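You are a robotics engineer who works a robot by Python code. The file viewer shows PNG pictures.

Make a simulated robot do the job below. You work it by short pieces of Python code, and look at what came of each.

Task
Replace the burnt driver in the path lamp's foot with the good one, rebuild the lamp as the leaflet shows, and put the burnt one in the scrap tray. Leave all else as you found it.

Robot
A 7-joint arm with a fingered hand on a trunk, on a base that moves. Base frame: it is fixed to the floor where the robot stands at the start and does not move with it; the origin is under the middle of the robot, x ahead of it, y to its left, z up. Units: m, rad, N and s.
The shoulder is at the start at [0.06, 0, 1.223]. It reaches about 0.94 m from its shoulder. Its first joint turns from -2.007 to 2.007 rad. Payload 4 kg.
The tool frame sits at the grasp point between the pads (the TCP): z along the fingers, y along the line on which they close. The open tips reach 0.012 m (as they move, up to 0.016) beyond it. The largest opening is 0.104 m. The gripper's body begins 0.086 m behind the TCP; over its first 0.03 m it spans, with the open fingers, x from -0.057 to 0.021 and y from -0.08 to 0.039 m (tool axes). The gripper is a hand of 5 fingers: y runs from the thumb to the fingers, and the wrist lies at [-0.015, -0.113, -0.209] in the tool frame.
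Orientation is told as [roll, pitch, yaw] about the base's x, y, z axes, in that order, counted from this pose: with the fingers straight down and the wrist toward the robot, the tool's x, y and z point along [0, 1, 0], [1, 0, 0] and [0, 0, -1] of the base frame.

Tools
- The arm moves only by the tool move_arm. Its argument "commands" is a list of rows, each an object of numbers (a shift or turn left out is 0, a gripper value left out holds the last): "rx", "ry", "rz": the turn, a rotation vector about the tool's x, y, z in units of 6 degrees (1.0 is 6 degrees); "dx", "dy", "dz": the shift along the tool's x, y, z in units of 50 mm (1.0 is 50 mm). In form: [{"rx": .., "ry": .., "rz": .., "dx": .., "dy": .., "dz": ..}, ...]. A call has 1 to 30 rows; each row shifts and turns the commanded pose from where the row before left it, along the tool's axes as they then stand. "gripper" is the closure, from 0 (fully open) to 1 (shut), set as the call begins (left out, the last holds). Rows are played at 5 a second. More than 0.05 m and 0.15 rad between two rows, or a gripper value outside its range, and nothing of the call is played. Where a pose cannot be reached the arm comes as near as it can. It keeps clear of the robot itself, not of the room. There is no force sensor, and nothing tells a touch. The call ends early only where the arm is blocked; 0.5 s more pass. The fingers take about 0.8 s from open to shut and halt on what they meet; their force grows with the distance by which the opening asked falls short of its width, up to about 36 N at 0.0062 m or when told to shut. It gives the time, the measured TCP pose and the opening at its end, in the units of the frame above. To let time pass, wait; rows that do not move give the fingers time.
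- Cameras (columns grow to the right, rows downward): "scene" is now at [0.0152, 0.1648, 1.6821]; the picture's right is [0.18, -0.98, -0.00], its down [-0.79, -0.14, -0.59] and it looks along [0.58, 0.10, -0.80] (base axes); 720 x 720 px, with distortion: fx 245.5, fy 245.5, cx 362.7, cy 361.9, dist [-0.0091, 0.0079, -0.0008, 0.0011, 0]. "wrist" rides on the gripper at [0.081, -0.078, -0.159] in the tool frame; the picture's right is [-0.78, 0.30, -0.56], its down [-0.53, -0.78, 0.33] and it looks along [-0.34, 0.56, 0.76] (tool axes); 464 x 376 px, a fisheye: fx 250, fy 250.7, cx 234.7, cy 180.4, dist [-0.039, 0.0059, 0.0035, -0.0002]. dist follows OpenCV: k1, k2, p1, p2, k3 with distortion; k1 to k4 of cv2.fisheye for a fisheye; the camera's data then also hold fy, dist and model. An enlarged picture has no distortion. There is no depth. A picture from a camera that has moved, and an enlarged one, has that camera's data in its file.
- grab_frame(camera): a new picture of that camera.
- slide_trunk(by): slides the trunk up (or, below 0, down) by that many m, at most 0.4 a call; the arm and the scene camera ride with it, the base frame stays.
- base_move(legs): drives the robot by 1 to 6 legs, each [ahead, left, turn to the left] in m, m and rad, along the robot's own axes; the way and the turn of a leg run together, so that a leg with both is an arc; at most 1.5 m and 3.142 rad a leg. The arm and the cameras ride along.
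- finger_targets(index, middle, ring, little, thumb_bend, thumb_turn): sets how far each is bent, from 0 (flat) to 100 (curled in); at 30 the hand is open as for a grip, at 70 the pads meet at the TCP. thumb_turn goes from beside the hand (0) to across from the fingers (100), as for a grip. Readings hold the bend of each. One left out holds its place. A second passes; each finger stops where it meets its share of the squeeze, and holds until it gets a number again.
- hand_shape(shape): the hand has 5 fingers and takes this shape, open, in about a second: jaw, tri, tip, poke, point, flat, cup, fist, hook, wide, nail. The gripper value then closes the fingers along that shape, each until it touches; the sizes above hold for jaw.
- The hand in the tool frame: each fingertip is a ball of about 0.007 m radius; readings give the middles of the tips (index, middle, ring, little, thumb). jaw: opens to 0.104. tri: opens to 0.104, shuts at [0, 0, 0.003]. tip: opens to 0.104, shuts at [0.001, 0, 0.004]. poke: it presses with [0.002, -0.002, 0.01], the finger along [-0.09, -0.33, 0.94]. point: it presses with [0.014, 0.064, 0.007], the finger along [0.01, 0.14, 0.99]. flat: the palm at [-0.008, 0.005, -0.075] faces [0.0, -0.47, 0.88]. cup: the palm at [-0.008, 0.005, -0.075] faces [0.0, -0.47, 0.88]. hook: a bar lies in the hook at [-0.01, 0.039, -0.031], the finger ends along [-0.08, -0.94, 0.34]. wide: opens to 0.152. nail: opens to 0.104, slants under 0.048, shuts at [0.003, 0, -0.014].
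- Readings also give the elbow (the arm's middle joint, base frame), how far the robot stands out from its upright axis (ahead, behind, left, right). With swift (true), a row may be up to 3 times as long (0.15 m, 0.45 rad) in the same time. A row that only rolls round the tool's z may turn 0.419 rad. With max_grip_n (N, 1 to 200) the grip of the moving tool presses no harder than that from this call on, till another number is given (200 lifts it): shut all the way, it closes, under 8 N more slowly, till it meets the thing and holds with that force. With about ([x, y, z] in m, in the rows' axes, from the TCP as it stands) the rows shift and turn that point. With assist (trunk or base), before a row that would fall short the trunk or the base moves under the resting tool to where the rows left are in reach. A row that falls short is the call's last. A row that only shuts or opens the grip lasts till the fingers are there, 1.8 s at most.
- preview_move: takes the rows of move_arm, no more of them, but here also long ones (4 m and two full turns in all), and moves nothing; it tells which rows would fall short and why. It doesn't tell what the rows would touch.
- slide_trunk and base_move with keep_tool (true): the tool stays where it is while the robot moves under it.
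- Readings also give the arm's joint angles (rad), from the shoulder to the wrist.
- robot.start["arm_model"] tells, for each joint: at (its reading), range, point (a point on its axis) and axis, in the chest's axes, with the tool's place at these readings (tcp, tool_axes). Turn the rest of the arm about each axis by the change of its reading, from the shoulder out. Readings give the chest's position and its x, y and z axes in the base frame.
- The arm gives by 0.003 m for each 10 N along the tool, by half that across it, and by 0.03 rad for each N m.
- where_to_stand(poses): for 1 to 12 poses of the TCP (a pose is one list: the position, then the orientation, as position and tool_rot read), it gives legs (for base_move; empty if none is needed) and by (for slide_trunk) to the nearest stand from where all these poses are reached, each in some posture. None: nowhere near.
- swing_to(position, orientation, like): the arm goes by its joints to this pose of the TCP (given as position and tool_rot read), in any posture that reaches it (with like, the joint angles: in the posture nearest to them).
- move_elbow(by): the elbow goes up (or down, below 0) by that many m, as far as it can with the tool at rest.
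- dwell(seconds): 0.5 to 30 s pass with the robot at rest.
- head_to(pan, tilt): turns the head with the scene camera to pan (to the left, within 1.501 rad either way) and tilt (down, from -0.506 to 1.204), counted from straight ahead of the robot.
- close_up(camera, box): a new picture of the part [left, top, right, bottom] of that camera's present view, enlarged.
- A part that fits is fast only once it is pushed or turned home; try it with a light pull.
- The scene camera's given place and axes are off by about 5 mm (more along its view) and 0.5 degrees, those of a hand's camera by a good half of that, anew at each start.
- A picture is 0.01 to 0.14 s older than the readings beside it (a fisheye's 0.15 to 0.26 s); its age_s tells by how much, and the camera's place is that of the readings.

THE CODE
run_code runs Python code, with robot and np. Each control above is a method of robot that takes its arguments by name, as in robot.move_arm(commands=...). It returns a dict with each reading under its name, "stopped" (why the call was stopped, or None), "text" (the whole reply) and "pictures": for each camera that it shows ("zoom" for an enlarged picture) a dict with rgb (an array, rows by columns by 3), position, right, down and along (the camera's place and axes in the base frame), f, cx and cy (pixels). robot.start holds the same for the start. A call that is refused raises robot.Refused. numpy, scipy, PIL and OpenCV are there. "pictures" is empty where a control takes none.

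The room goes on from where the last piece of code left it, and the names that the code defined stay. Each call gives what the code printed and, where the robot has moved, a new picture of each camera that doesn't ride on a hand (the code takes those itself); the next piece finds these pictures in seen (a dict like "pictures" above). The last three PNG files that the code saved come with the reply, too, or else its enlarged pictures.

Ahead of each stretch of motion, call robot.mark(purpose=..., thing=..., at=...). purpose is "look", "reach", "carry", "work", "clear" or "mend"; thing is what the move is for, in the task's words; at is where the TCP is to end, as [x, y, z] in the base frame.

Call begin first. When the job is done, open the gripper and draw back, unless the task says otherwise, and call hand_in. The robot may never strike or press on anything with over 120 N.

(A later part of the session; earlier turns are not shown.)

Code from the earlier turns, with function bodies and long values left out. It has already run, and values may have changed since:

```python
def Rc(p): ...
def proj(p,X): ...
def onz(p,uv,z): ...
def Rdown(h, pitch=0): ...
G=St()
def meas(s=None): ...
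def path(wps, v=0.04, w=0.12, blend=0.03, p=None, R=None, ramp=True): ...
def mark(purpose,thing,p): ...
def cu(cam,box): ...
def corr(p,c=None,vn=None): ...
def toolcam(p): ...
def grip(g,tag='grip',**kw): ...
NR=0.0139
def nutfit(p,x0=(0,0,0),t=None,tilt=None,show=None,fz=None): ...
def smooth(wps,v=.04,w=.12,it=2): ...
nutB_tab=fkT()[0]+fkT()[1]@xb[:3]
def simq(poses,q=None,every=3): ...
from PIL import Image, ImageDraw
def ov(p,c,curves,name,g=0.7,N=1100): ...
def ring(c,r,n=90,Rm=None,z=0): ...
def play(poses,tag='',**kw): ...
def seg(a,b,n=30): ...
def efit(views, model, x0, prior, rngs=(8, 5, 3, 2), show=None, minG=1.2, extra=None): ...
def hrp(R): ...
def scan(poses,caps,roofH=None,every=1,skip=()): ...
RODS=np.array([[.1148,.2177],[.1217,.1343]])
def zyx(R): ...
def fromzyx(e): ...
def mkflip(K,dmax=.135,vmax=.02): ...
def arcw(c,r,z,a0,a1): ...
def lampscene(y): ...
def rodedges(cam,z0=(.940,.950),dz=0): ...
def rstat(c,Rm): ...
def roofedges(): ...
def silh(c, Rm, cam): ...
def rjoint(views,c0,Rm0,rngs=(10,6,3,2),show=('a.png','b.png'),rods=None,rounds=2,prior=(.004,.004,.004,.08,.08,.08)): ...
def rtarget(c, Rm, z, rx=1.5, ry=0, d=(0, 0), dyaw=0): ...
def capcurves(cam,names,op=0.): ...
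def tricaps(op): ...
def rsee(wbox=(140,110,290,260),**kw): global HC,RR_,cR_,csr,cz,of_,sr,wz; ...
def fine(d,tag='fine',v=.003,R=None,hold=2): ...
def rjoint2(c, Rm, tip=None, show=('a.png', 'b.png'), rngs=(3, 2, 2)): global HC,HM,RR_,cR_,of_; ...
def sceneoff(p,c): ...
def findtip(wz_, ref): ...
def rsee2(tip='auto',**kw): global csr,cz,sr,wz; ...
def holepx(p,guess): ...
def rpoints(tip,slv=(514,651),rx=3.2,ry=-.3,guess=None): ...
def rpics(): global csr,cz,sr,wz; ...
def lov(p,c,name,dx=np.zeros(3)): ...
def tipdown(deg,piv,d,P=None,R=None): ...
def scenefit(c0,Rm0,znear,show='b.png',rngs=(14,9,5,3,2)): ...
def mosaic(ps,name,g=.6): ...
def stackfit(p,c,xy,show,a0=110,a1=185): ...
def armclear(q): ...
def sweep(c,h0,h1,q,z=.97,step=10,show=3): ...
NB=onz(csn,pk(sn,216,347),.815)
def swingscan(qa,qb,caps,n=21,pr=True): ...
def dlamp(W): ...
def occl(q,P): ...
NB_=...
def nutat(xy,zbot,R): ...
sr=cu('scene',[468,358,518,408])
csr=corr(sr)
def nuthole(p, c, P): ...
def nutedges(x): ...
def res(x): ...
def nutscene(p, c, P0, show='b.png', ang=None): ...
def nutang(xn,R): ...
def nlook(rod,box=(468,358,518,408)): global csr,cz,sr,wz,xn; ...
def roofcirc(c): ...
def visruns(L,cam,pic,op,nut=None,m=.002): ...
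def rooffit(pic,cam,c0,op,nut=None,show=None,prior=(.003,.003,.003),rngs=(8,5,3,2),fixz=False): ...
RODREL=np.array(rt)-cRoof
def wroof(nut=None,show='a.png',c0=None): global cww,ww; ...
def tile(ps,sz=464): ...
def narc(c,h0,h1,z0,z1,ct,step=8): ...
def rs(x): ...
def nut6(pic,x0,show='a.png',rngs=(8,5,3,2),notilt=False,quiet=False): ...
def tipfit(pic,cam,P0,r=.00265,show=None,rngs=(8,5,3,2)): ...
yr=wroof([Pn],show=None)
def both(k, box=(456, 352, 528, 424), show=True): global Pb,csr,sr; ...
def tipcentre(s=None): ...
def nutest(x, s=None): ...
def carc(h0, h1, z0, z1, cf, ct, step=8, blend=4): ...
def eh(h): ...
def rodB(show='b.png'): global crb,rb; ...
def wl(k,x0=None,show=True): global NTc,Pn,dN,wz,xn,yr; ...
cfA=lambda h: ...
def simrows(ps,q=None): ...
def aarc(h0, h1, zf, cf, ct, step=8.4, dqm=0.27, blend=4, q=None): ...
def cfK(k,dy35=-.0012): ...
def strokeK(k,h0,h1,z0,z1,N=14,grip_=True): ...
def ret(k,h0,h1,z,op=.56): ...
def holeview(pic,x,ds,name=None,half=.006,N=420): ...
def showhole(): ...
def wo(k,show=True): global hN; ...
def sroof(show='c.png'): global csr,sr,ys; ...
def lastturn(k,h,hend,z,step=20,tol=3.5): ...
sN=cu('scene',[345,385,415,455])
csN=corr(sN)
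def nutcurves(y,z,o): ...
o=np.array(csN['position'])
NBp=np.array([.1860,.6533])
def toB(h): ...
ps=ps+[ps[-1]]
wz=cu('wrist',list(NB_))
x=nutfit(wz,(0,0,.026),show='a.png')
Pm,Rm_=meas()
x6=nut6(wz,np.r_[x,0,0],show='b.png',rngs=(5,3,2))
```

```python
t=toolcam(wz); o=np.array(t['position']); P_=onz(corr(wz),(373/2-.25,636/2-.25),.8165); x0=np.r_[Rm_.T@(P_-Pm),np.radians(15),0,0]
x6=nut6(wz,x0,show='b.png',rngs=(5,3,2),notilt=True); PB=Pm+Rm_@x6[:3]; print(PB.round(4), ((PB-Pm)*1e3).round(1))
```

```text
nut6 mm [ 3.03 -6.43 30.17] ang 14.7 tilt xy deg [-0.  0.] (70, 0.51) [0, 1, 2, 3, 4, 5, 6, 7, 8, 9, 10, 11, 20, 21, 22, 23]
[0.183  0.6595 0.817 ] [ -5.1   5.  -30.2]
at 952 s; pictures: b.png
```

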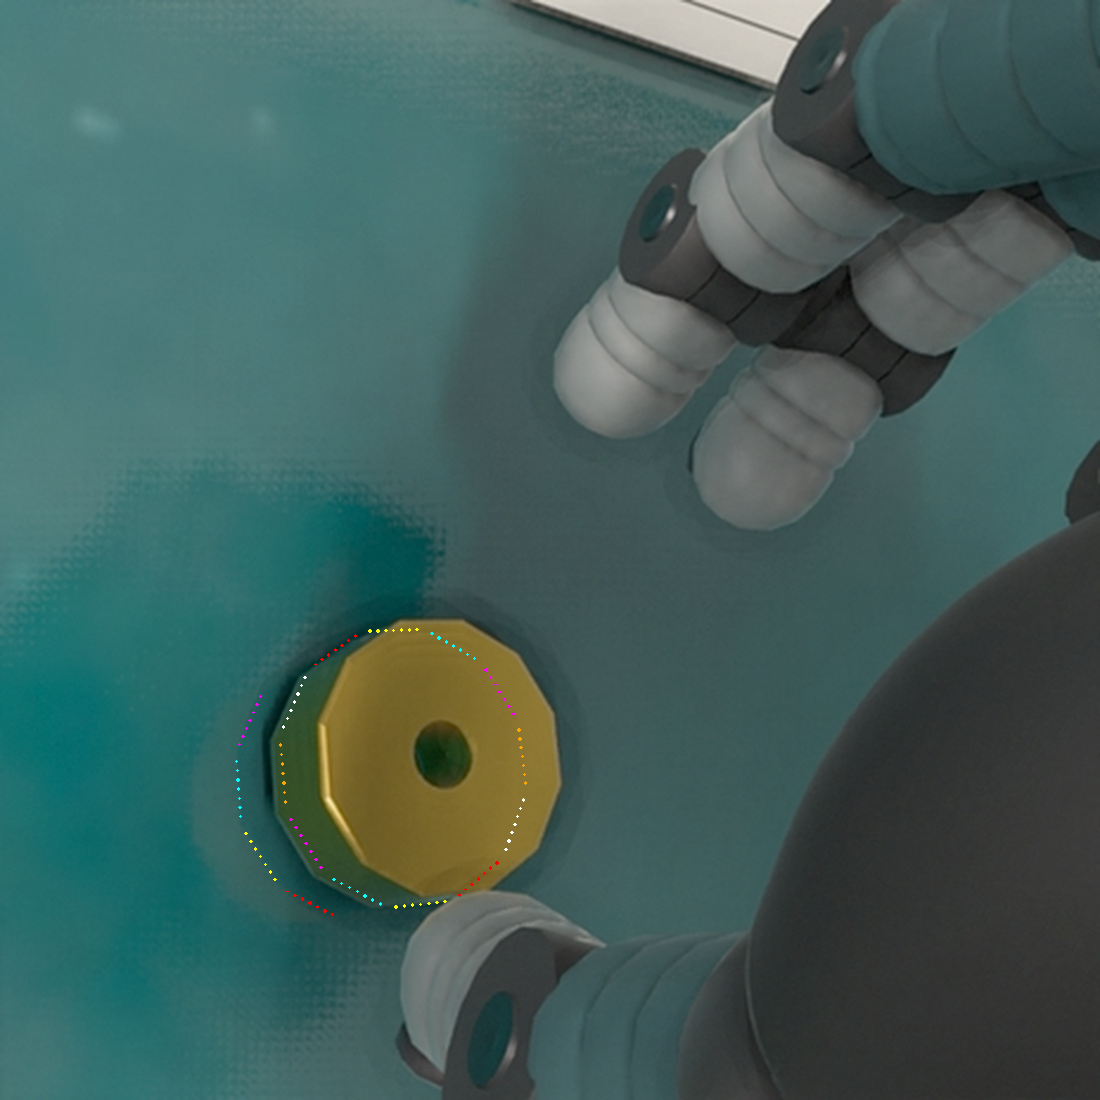

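```python
P_=onz(t,(373/2-.25,636/2-.25),.031); print(P_, x0[:3], proj(t,P_), proj(t,x0[:3]))
x6=nut6(wz,np.r_[P_,np.radians(15),0,0],show='b.png',rngs=(4,3,2),notilt=True); PB=Pm+Rm_@x6[:3]; print(PB.round(4), ((PB-Pm)*1e3).round(1))
print(corr(wz)['position'], Pm+Rm_@t['position'])
```

```text
[-0.0004 -0.0035  0.031 ] [ 0.0026 -0.0056  0.0307] [186.25 317.75] [173.2581 319.835 ]
nut6 mm [ 1.37 -5.11 26.48] ang 15.3 tilt xy deg [0. 0.] (112, 0.24) [0, 1, 2, 3, 4, 5, 6, 7, 8, 9, 10, 11, 20, 21, 22, 23]
[0.1837 0.6575 0.8207] [ -4.4   3.  -26.5]
[0.1425 0.76   1.0052] [0.1424 0.7578 1.0073]
at 952 s; pictures: b.png
```

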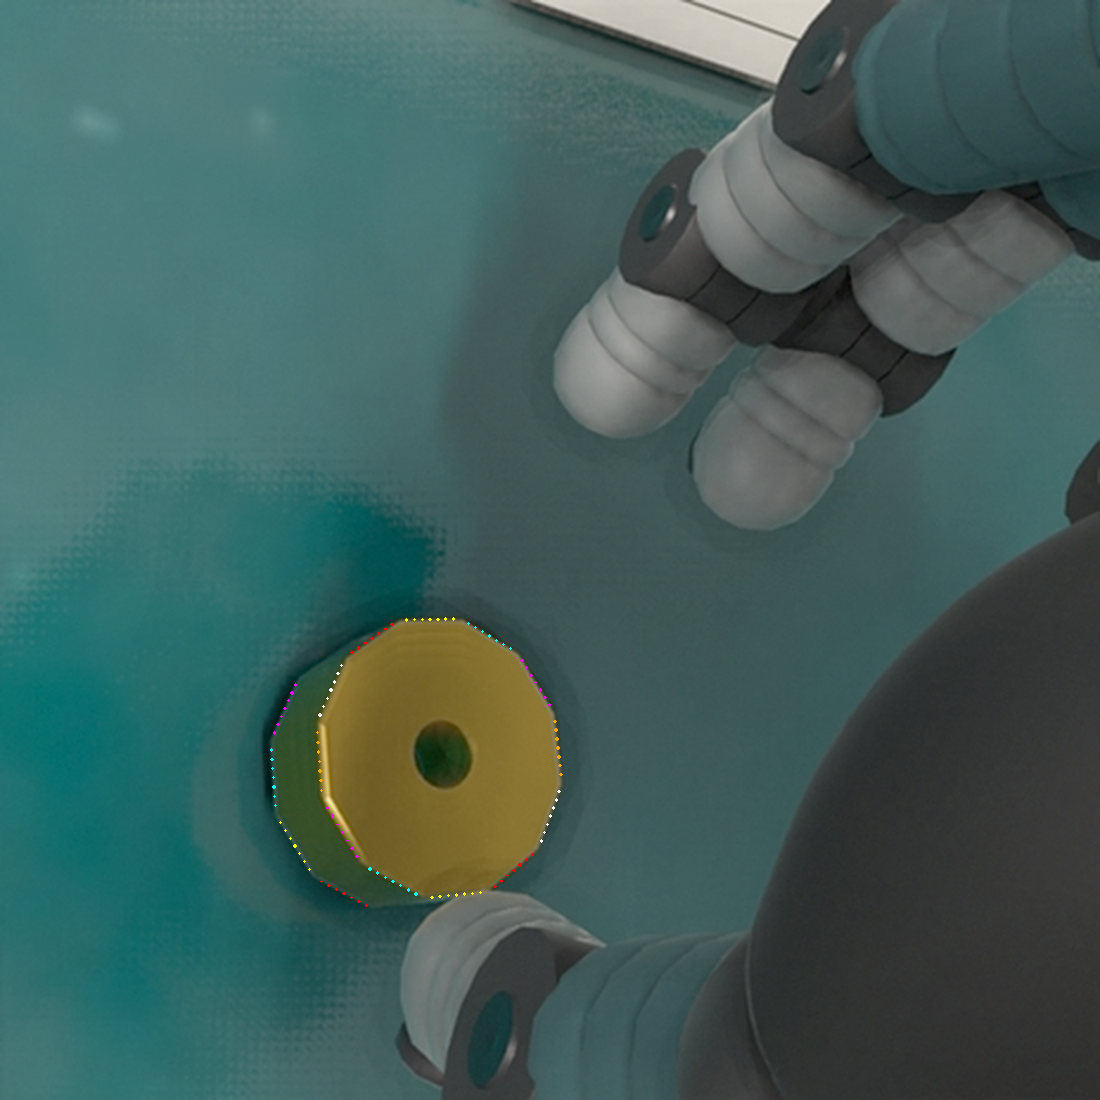

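```python
def picpose(p):
    c=corr(p); t=toolcam(p); Rm=Rc(c)@Rc(t).T; return np.array(c['position'])-Rm@np.array(t['position']),Rm
print(picpose(wz)[0], hrp(picpose(wz)[1]))
pg=np.array([.1828,.6549,.8145])
ps=path([(np.r_[pg[:2],.830],G.R,.008),(pg,G.R,.006)]); play(ps+[ps[-1]],'down')
wz=cu('wrist',[195,190,265,260]); xn=nut6(wz,np.r_[.0008,-.0013,-.001,np.radians(15),0,0],rngs=(16,10,6,3,2)); print(picpose(wz)[0])
```

```text
[0.1877 0.6567 0.845 ] [-20.   -0.1  -0.2]
down t 953.5 stop None pos [0.1837 0.6562 0.819 ] err mm [0.9 1.3 4.5] rot [-0.03  0.07  0.05] open 0.0444 q [-0.3   1.22  0.48  1.92  0.84 -0.88 -0.55] elb [0.07 0.53 1.34]
nut6 mm [ 1.27 -1.68 -0.66] ang 15.6 tilt xy deg [-0.5  0.8] (111, 0.26) [0, 1, 2, 3, 4, 5, 6, 7, 8, 9, 10, 11, 20, 21, 22, 23]
[0.1842 0.6566 0.8191]
at 953 s; pictures: scene, a.png
```

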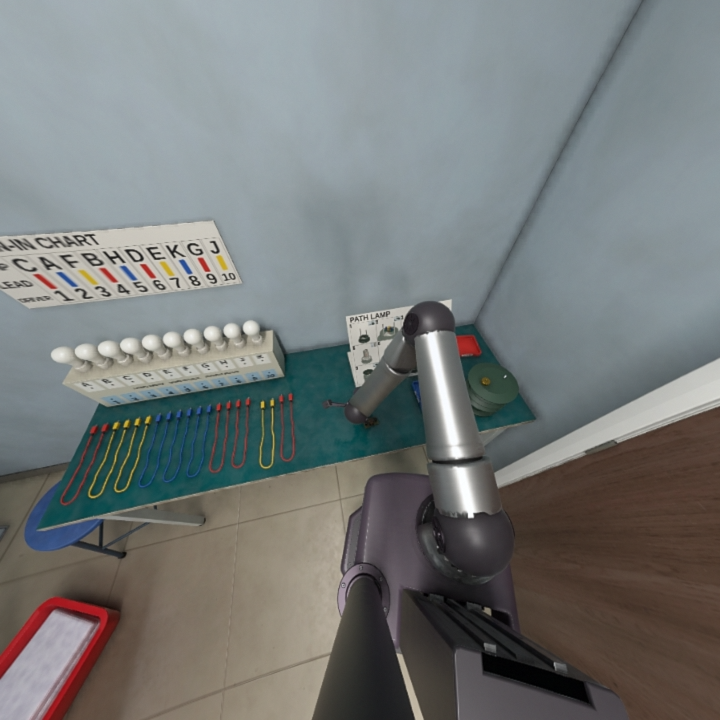

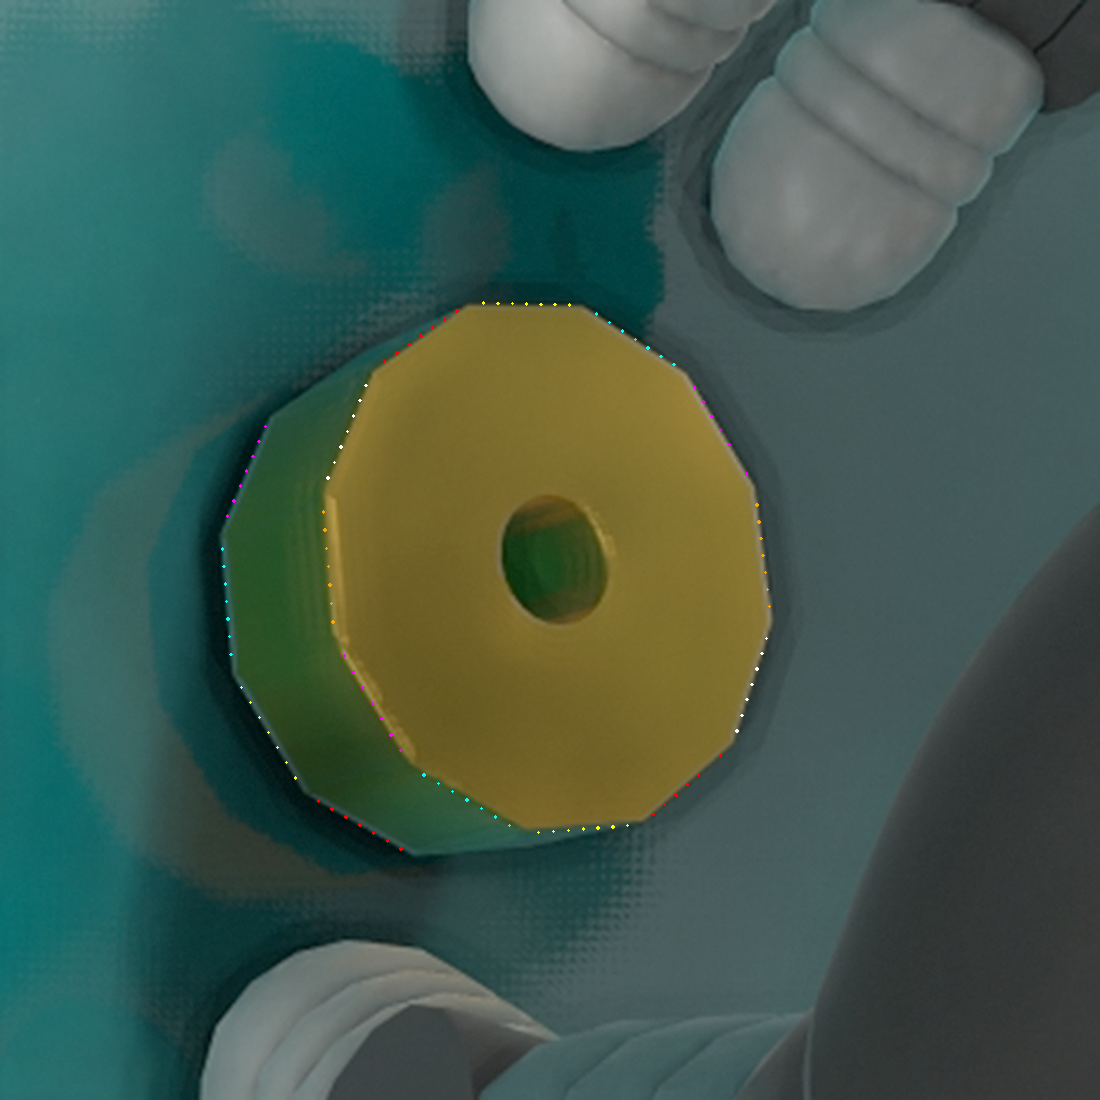

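```python
play([(G.p-[0,0,.0013],G.R)],'low'); grip(1.0,max_grip_n=20)
wz=cu('wrist',[195,190,265,260]); xn=nut6(wz,xn,rngs=(12,8,5,3,2))
sroof('c.png'); sr_,csr_=sr,csr
yB,stt=tipfit(sr,csr,np.r_[ys[:2]+RODREL[1][:2],.9645],rngs=(6,4,3,2),show='b.png'); print(yB,stt,yB[:2]-ys[:2],RODREL[1])
```

```text
low t 954.0 stop None pos [0.1846 0.6561 0.817 ] err mm [1.8 1.2 3.8] rot [-0.03  0.07  0.05] open 0.0444 q [-0.3   1.22  0.47  1.92  0.83 -0.89 -0.55] elb [0.07 0.53 1.34]
grip t 955.7 stop None pos [0.1845 0.6562 0.8171] err mm [1.7 1.3 3.9] rot [-0.03  0.07  0.05] open 0.02 q [-0.3   1.22  0.47  1.92  0.83 -0.89 -0.55] elb [0.07 0.53 1.34]
   tips [[0.0088, 0.016, 0.0037], [-0.0087, 0.0159, 0.0043], [-0.0247, -0.0062, -0.0584], [-0.0358, -0.0082, -0.0651], [0.0014, -0.0183, 0.0033]] [63.0, 63.0, 97.0, 98.0, 62.0, 100.0]
nut6 mm [ 0.76 -2.   -2.46] ang 13.6 tilt xy deg [-1.8 -5.1] (60, 0.25) [0, 2, 3, 4, 5, 6, 9, 10, 11, 21, 22, 23]
  scene roof [-0.7  0.3  0. ] (303, 0.7)
[0.1217 0.1344 0.0029] (38, 0.29) [ 0.0034 -0.0418] [ 0.0028 -0.0413  0.0257]
at 956 s; pictures: scene, a.png, c.png, b.png
```

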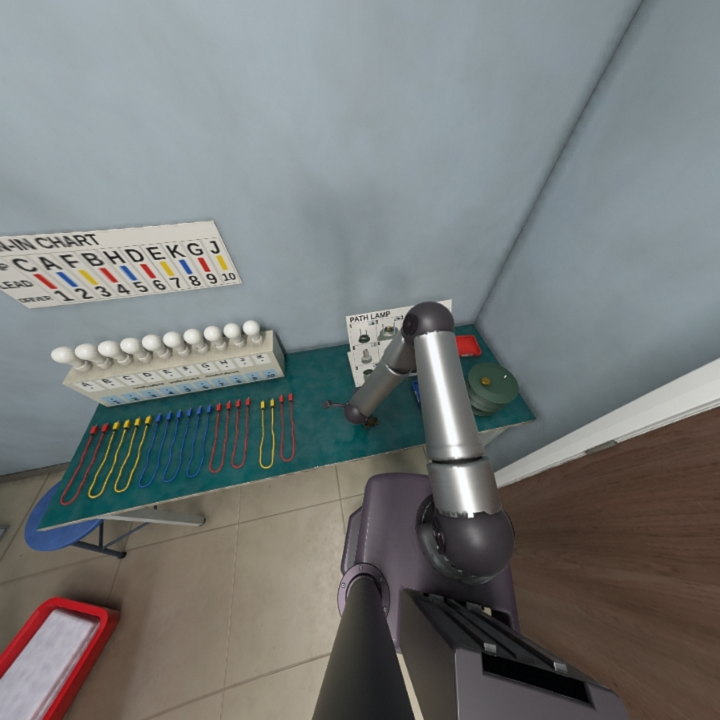

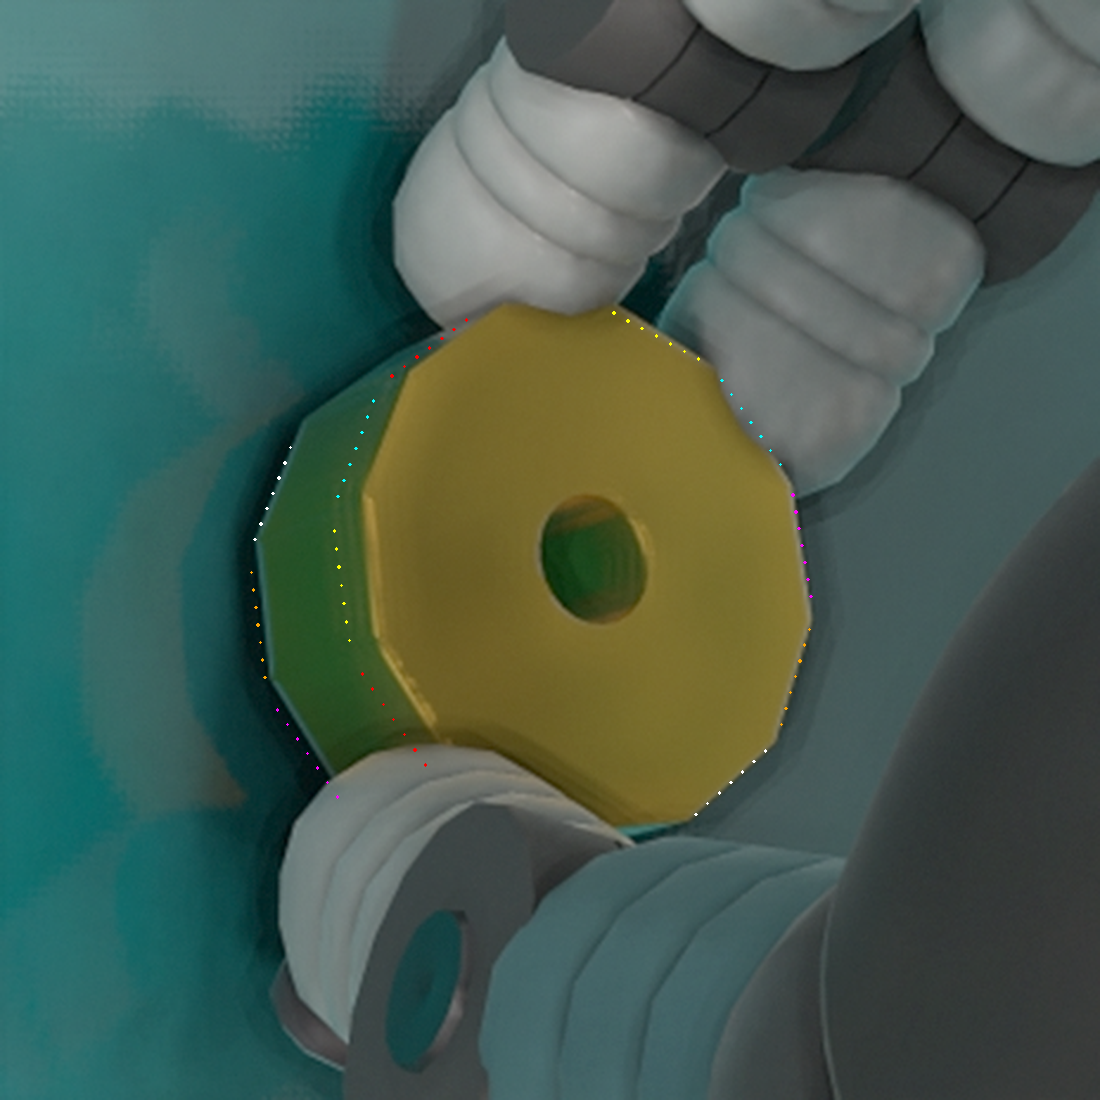

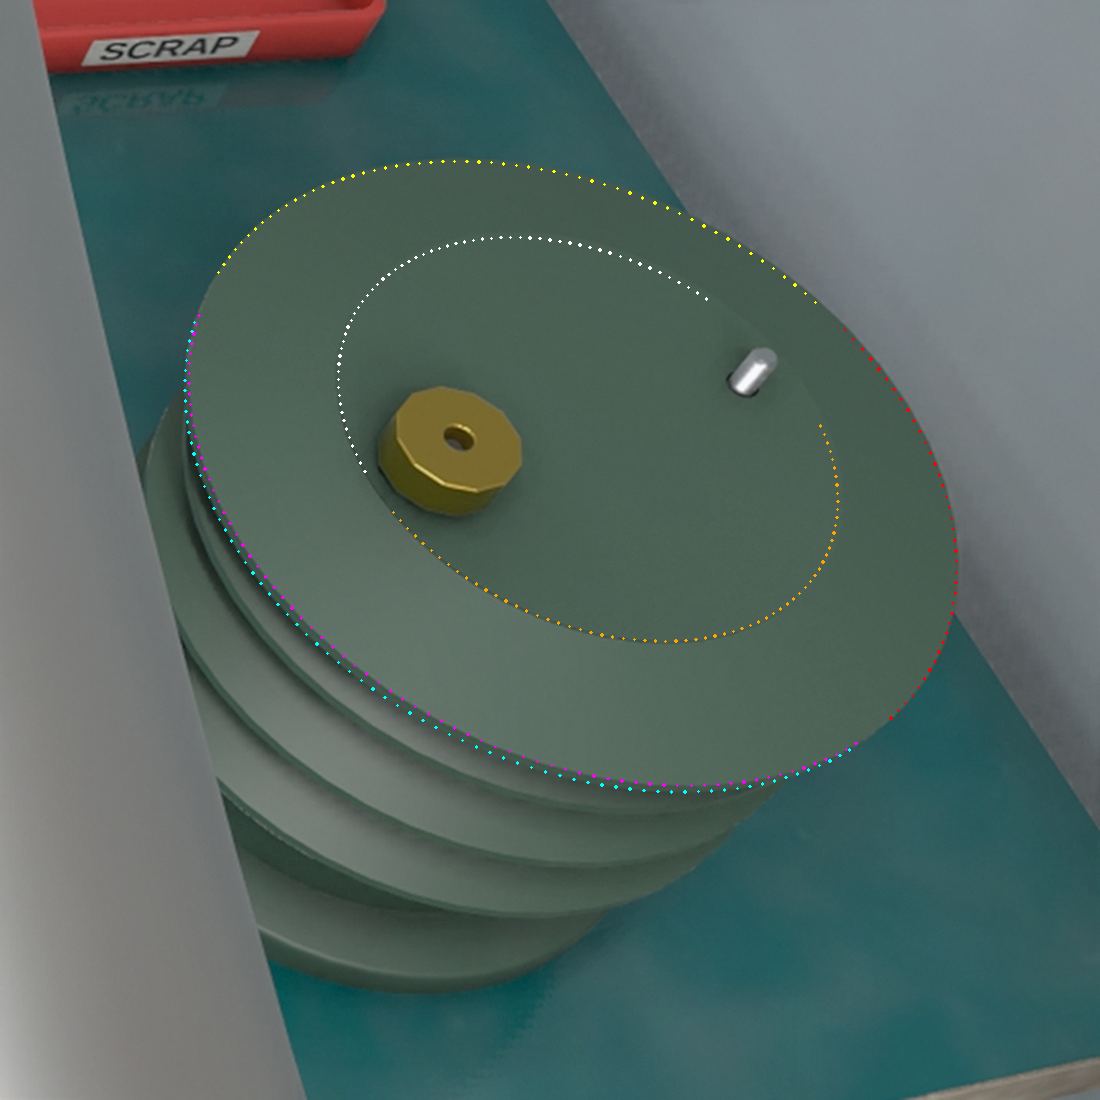

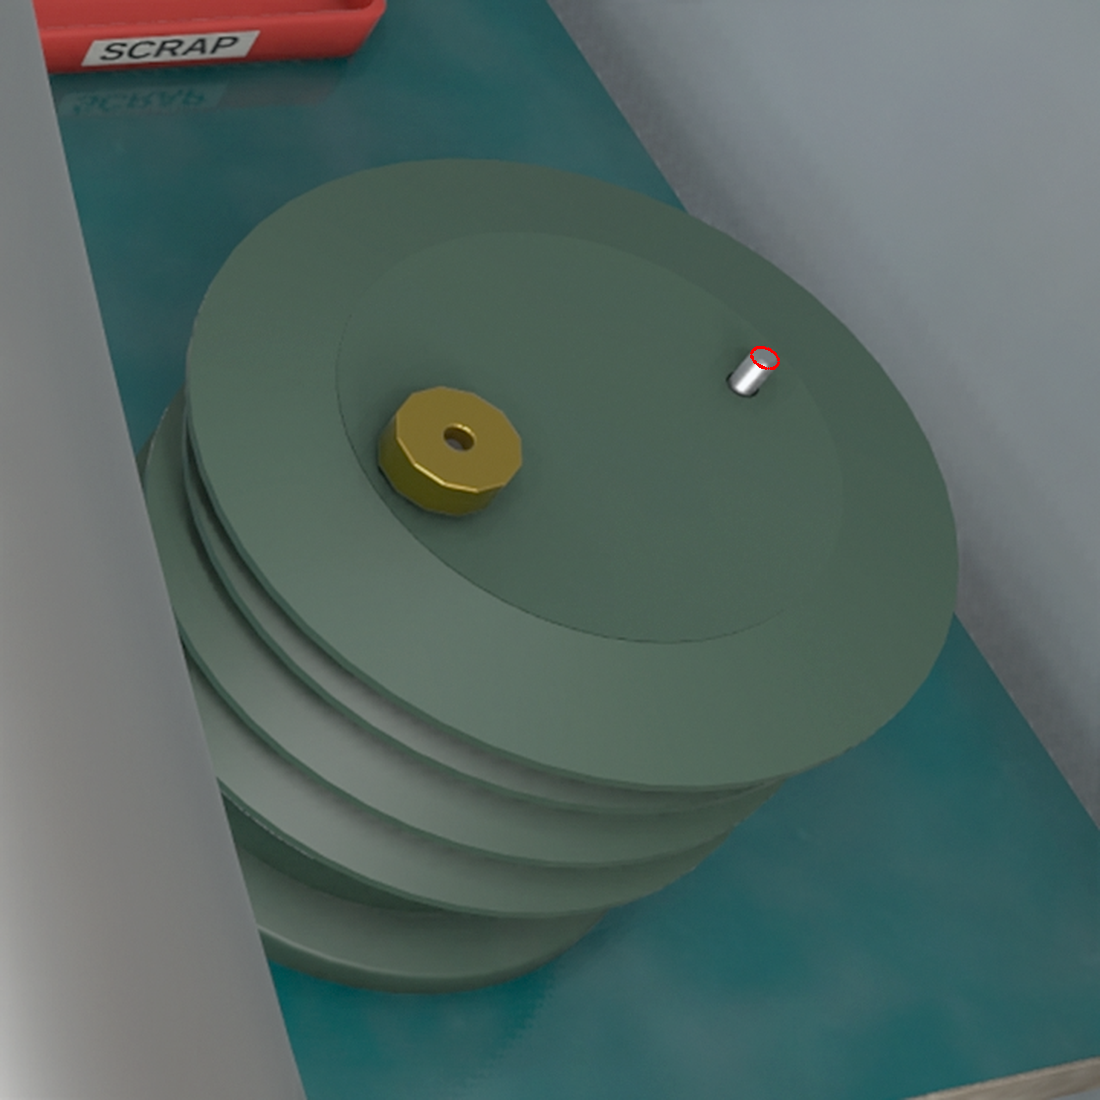

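```python
RODREL=np.array(RODREL); RODREL[1,:2]=[.0034,-.0418]
CB=np.array([.1217,.1325]); OTHER=True
def wl(k,x0=None,show=True):
    global wz,xn,Pn,yr,NTc,dN
    wz=cu('wrist',[195,190,265,260]); xn=nut6(wz,xn if x0 is None else x0,show='a.png' if show else None,rngs=(12,8,5,3,2)); Pm,Rm_=picpose(wz)
    NTc=xn[:3]; Pn=Pm+Rm_@NTc
    oth=[np.r_[RODS[1-k],.970]] if OTHER else []
    yr=wroof([Pn]+oth,show='c.png' if show else None); dN=Pn[:2]-yr[:2]-RODREL[k][:2]
    print('  top',Pn.round(4),'over roof mm %.1f'%((Pn[2]-yr[2])*1e3),'nut-rod',(dN*1e3).round(1),'world ang',round(np.degrees(nutang(xn,Rm_))%30,1),'tips',(tipcentre()[:2]*1e3).round(1),'TCP err',((Pm-G.p)*1e3).round(1),'poses agree',np.round((picpose(ww)[0]-Pm)*1e3,1))
h=-20
ps=smooth([(G.p+[0,0,.012],G.R,.012),(G.p+[0,-.01,.045],G.R,.03),([.165,.45,.985],Rdown(0)),([.135,.25,1.012],Rdown(20)),([CB[0],CB[1]+.012,1.005],Rdown(30),.035),(np.r_[CB,.984],Rdown(30),.01)],v=.045,w=.13)
ps=ps+[ps[-1]]; print(len(ps)); scan(ps[3:],tricaps(.018),skip=('roof',))
mark('carry','second nut',np.r_[CB,.968])
play(ps,'carry B'); wl(1,x0=np.r_[0,-.001,-.0025,np.radians(15),0,0])
```

```text
20
{'lamp': (20.8, 'ttip', 15), 'rods': (12.5, 'itip', 15), 'wall': (41.0, 'wrist', 15)}
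carry B t 960.7 stop None pos [0.1218 0.1335 0.9879] err mm [0.1 1.  3.9] rot [0.   0.   0.01] open 0.0179 q [ 1.13  1.2   0.9   1.24 -0.21  0.92 -1.47] elb [-0.24  0.23  1.35]
nut6 mm [ 0.   -0.16 -1.44] ang 16.6 tilt xy deg [-0.1  1. ] (73, 0.23) [0, 2, 4, 5, 6, 9, 10, 11, 21, 22, 23]
  roof by wrist [-0.9  1.6  1.7] (179, 0.27)
  top [0.1217 0.1344 0.9899] over roof mm 49.4 nut-rod [ 0.1 -1.2] world ang 13.6 tips [-1.1 -0.7] TCP err [0.1 2.  4.5] poses agree [0. 0. 0.]
at 961 s; pictures: scene, a.png, c.png
```

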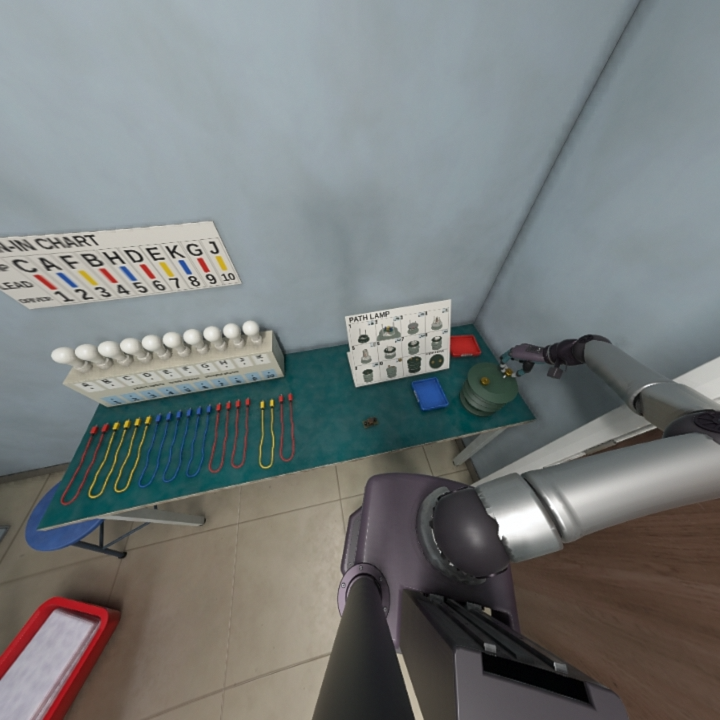

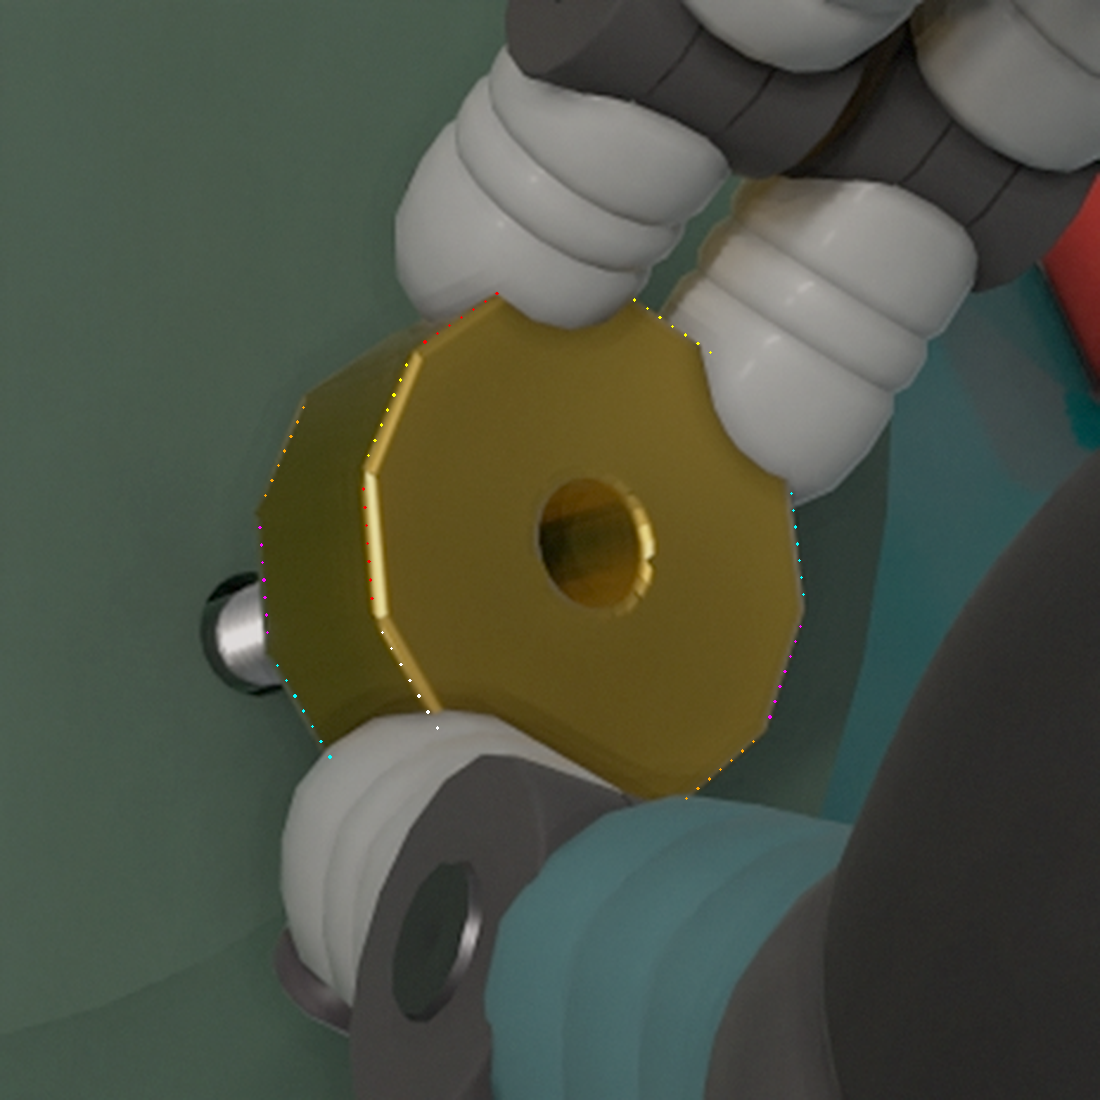

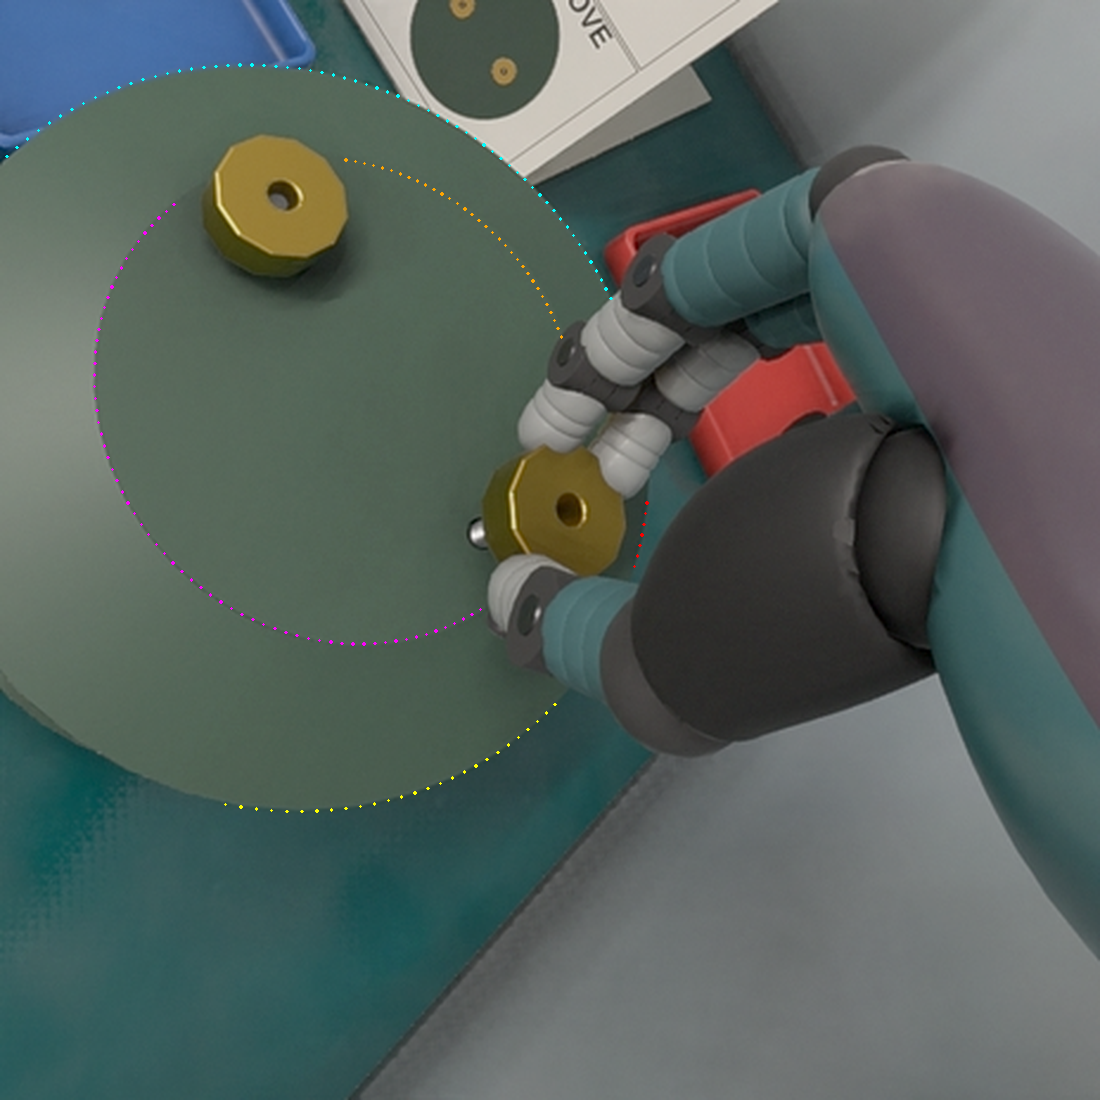

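```python
both(1)
cz=corr(wz); c_=yr[:2]+RODREL[1][:2]
ov(wz,cz,[ring([*c_,yr[2]+.0139],.003,30),ring([*c_,yr[2]+.018],.003,30)],'a.png')
im=Image.open('a.png'); im.crop((130,520,380,770)).resize((900,900),Image.LANCZOS).save('a.png')
```

```text
scene roof [-0.7  0.4  0. ] (289, 0.49) nut (61, 0.55) scene nut-rod at wrist z [-0.1 -0.9]
  BOTH over roof 49.0 nut-rod [ 0.2 -1.3] miss 0.2 ray angle 29
at 961 s; pictures: c.png, b.png, a.png
```

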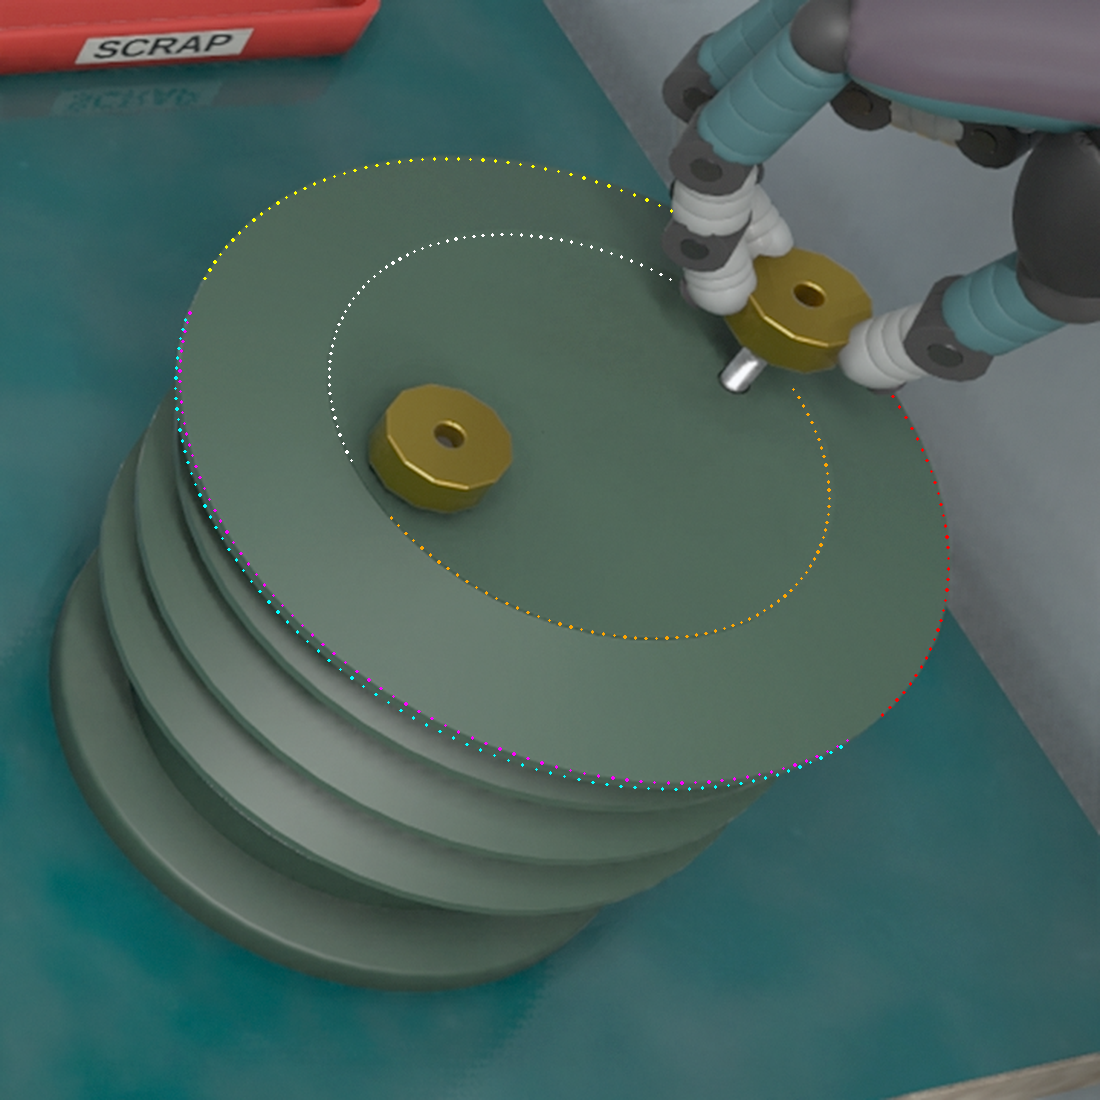

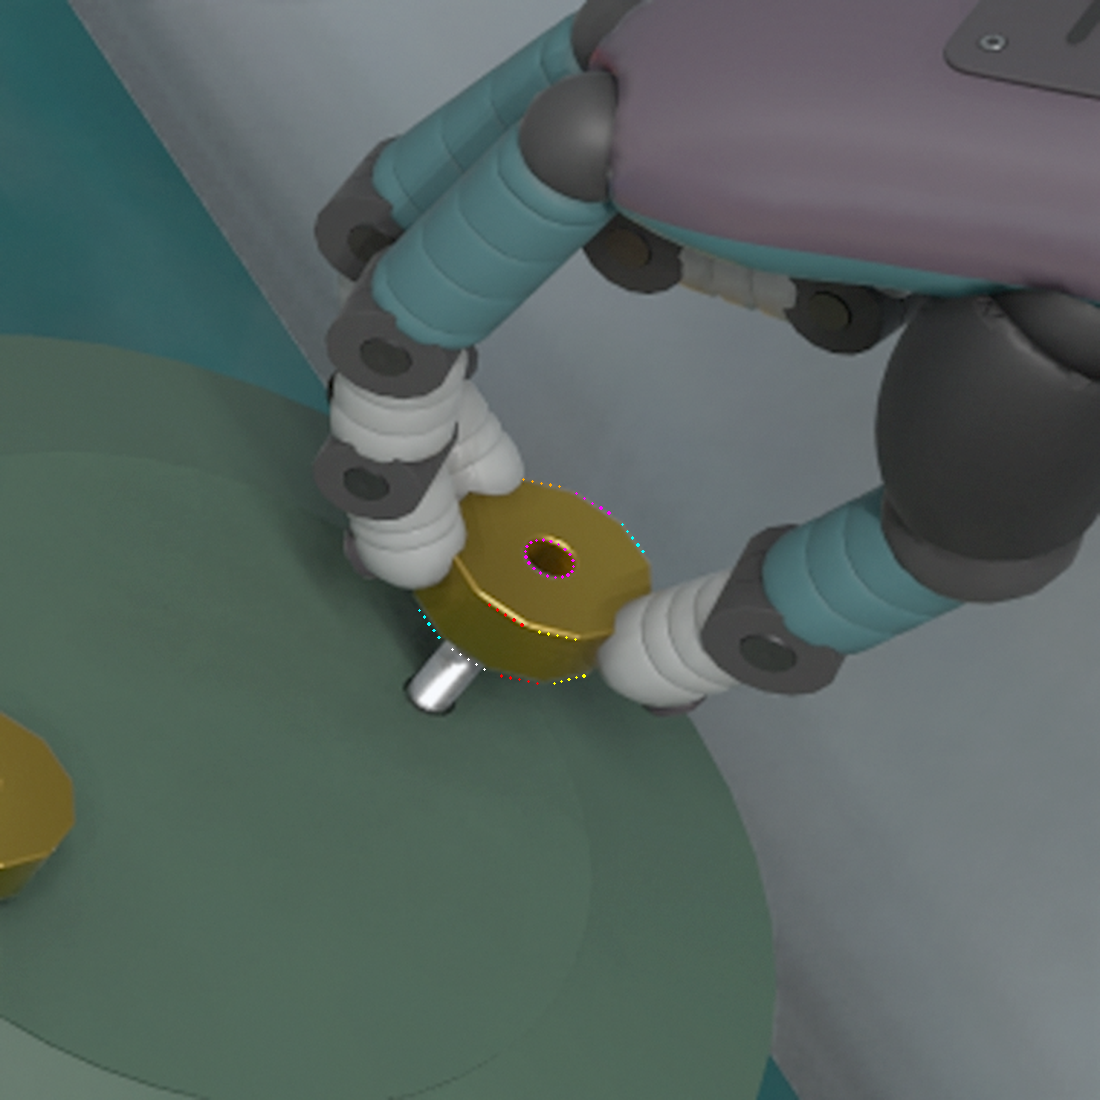

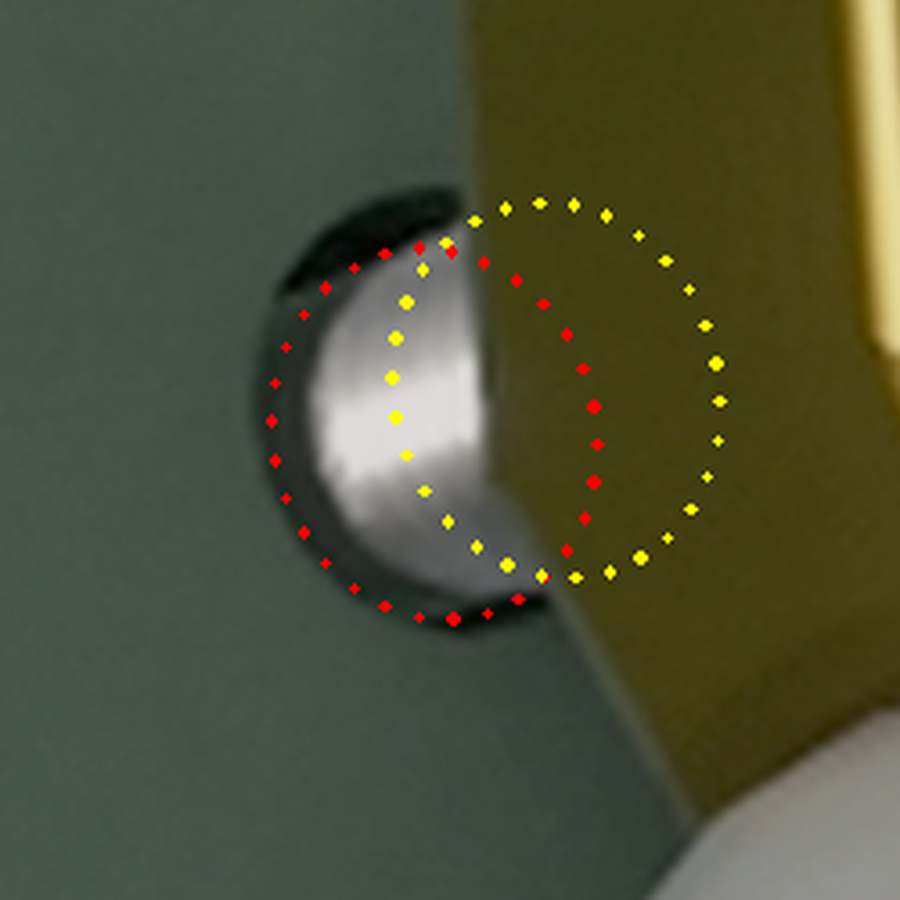

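```python
mark('work','nut on the right rod',np.r_[CB,.968])
ps=path([(G.p+[.0002,.0011,-.004],G.R,.002),(G.p+[.0002,.0011,-.011],G.R,.0015)],ramp=False); play(ps+[ps[-1]],'on B'); wl(1); both(1,show=False)
```

```text
on B t 962.5 stop None pos [0.122  0.1348 0.9775] err mm [0.1 1.2 4.5] rot [0.   0.   0.01] open 0.0175 q [ 1.13  1.22  0.89  1.24 -0.22  0.91 -1.48] elb [-0.24  0.23  1.34]
nut6 mm [-0.43 -0.   -1.4 ] ang 13.5 tilt xy deg [ 0.5 -0.8] (74, 0.14) [0, 2, 4, 5, 6, 9, 10, 11, 21, 22, 23]
  roof by wrist [-3.2  0.4  0.7] (182, 0.29)
  top [0.1201 0.1347 0.9791] over roof mm 39.7 nut-rod [0.8 0.2] world ang 16.6 tips [-0.5 -0.1] TCP err [-2.   1.5  4.7] poses agree [0. 0. 0.]
  scene roof [-0.7  0.5  0. ] (275, 0.45) nut (64, 0.58) scene nut-rod at wrist z [-0.   0.5]
  BOTH over roof 39.9 nut-rod [0.2 0.4] miss 0.7 ray angle 28
at 962 s; pictures: scene, a.png, c.png
```

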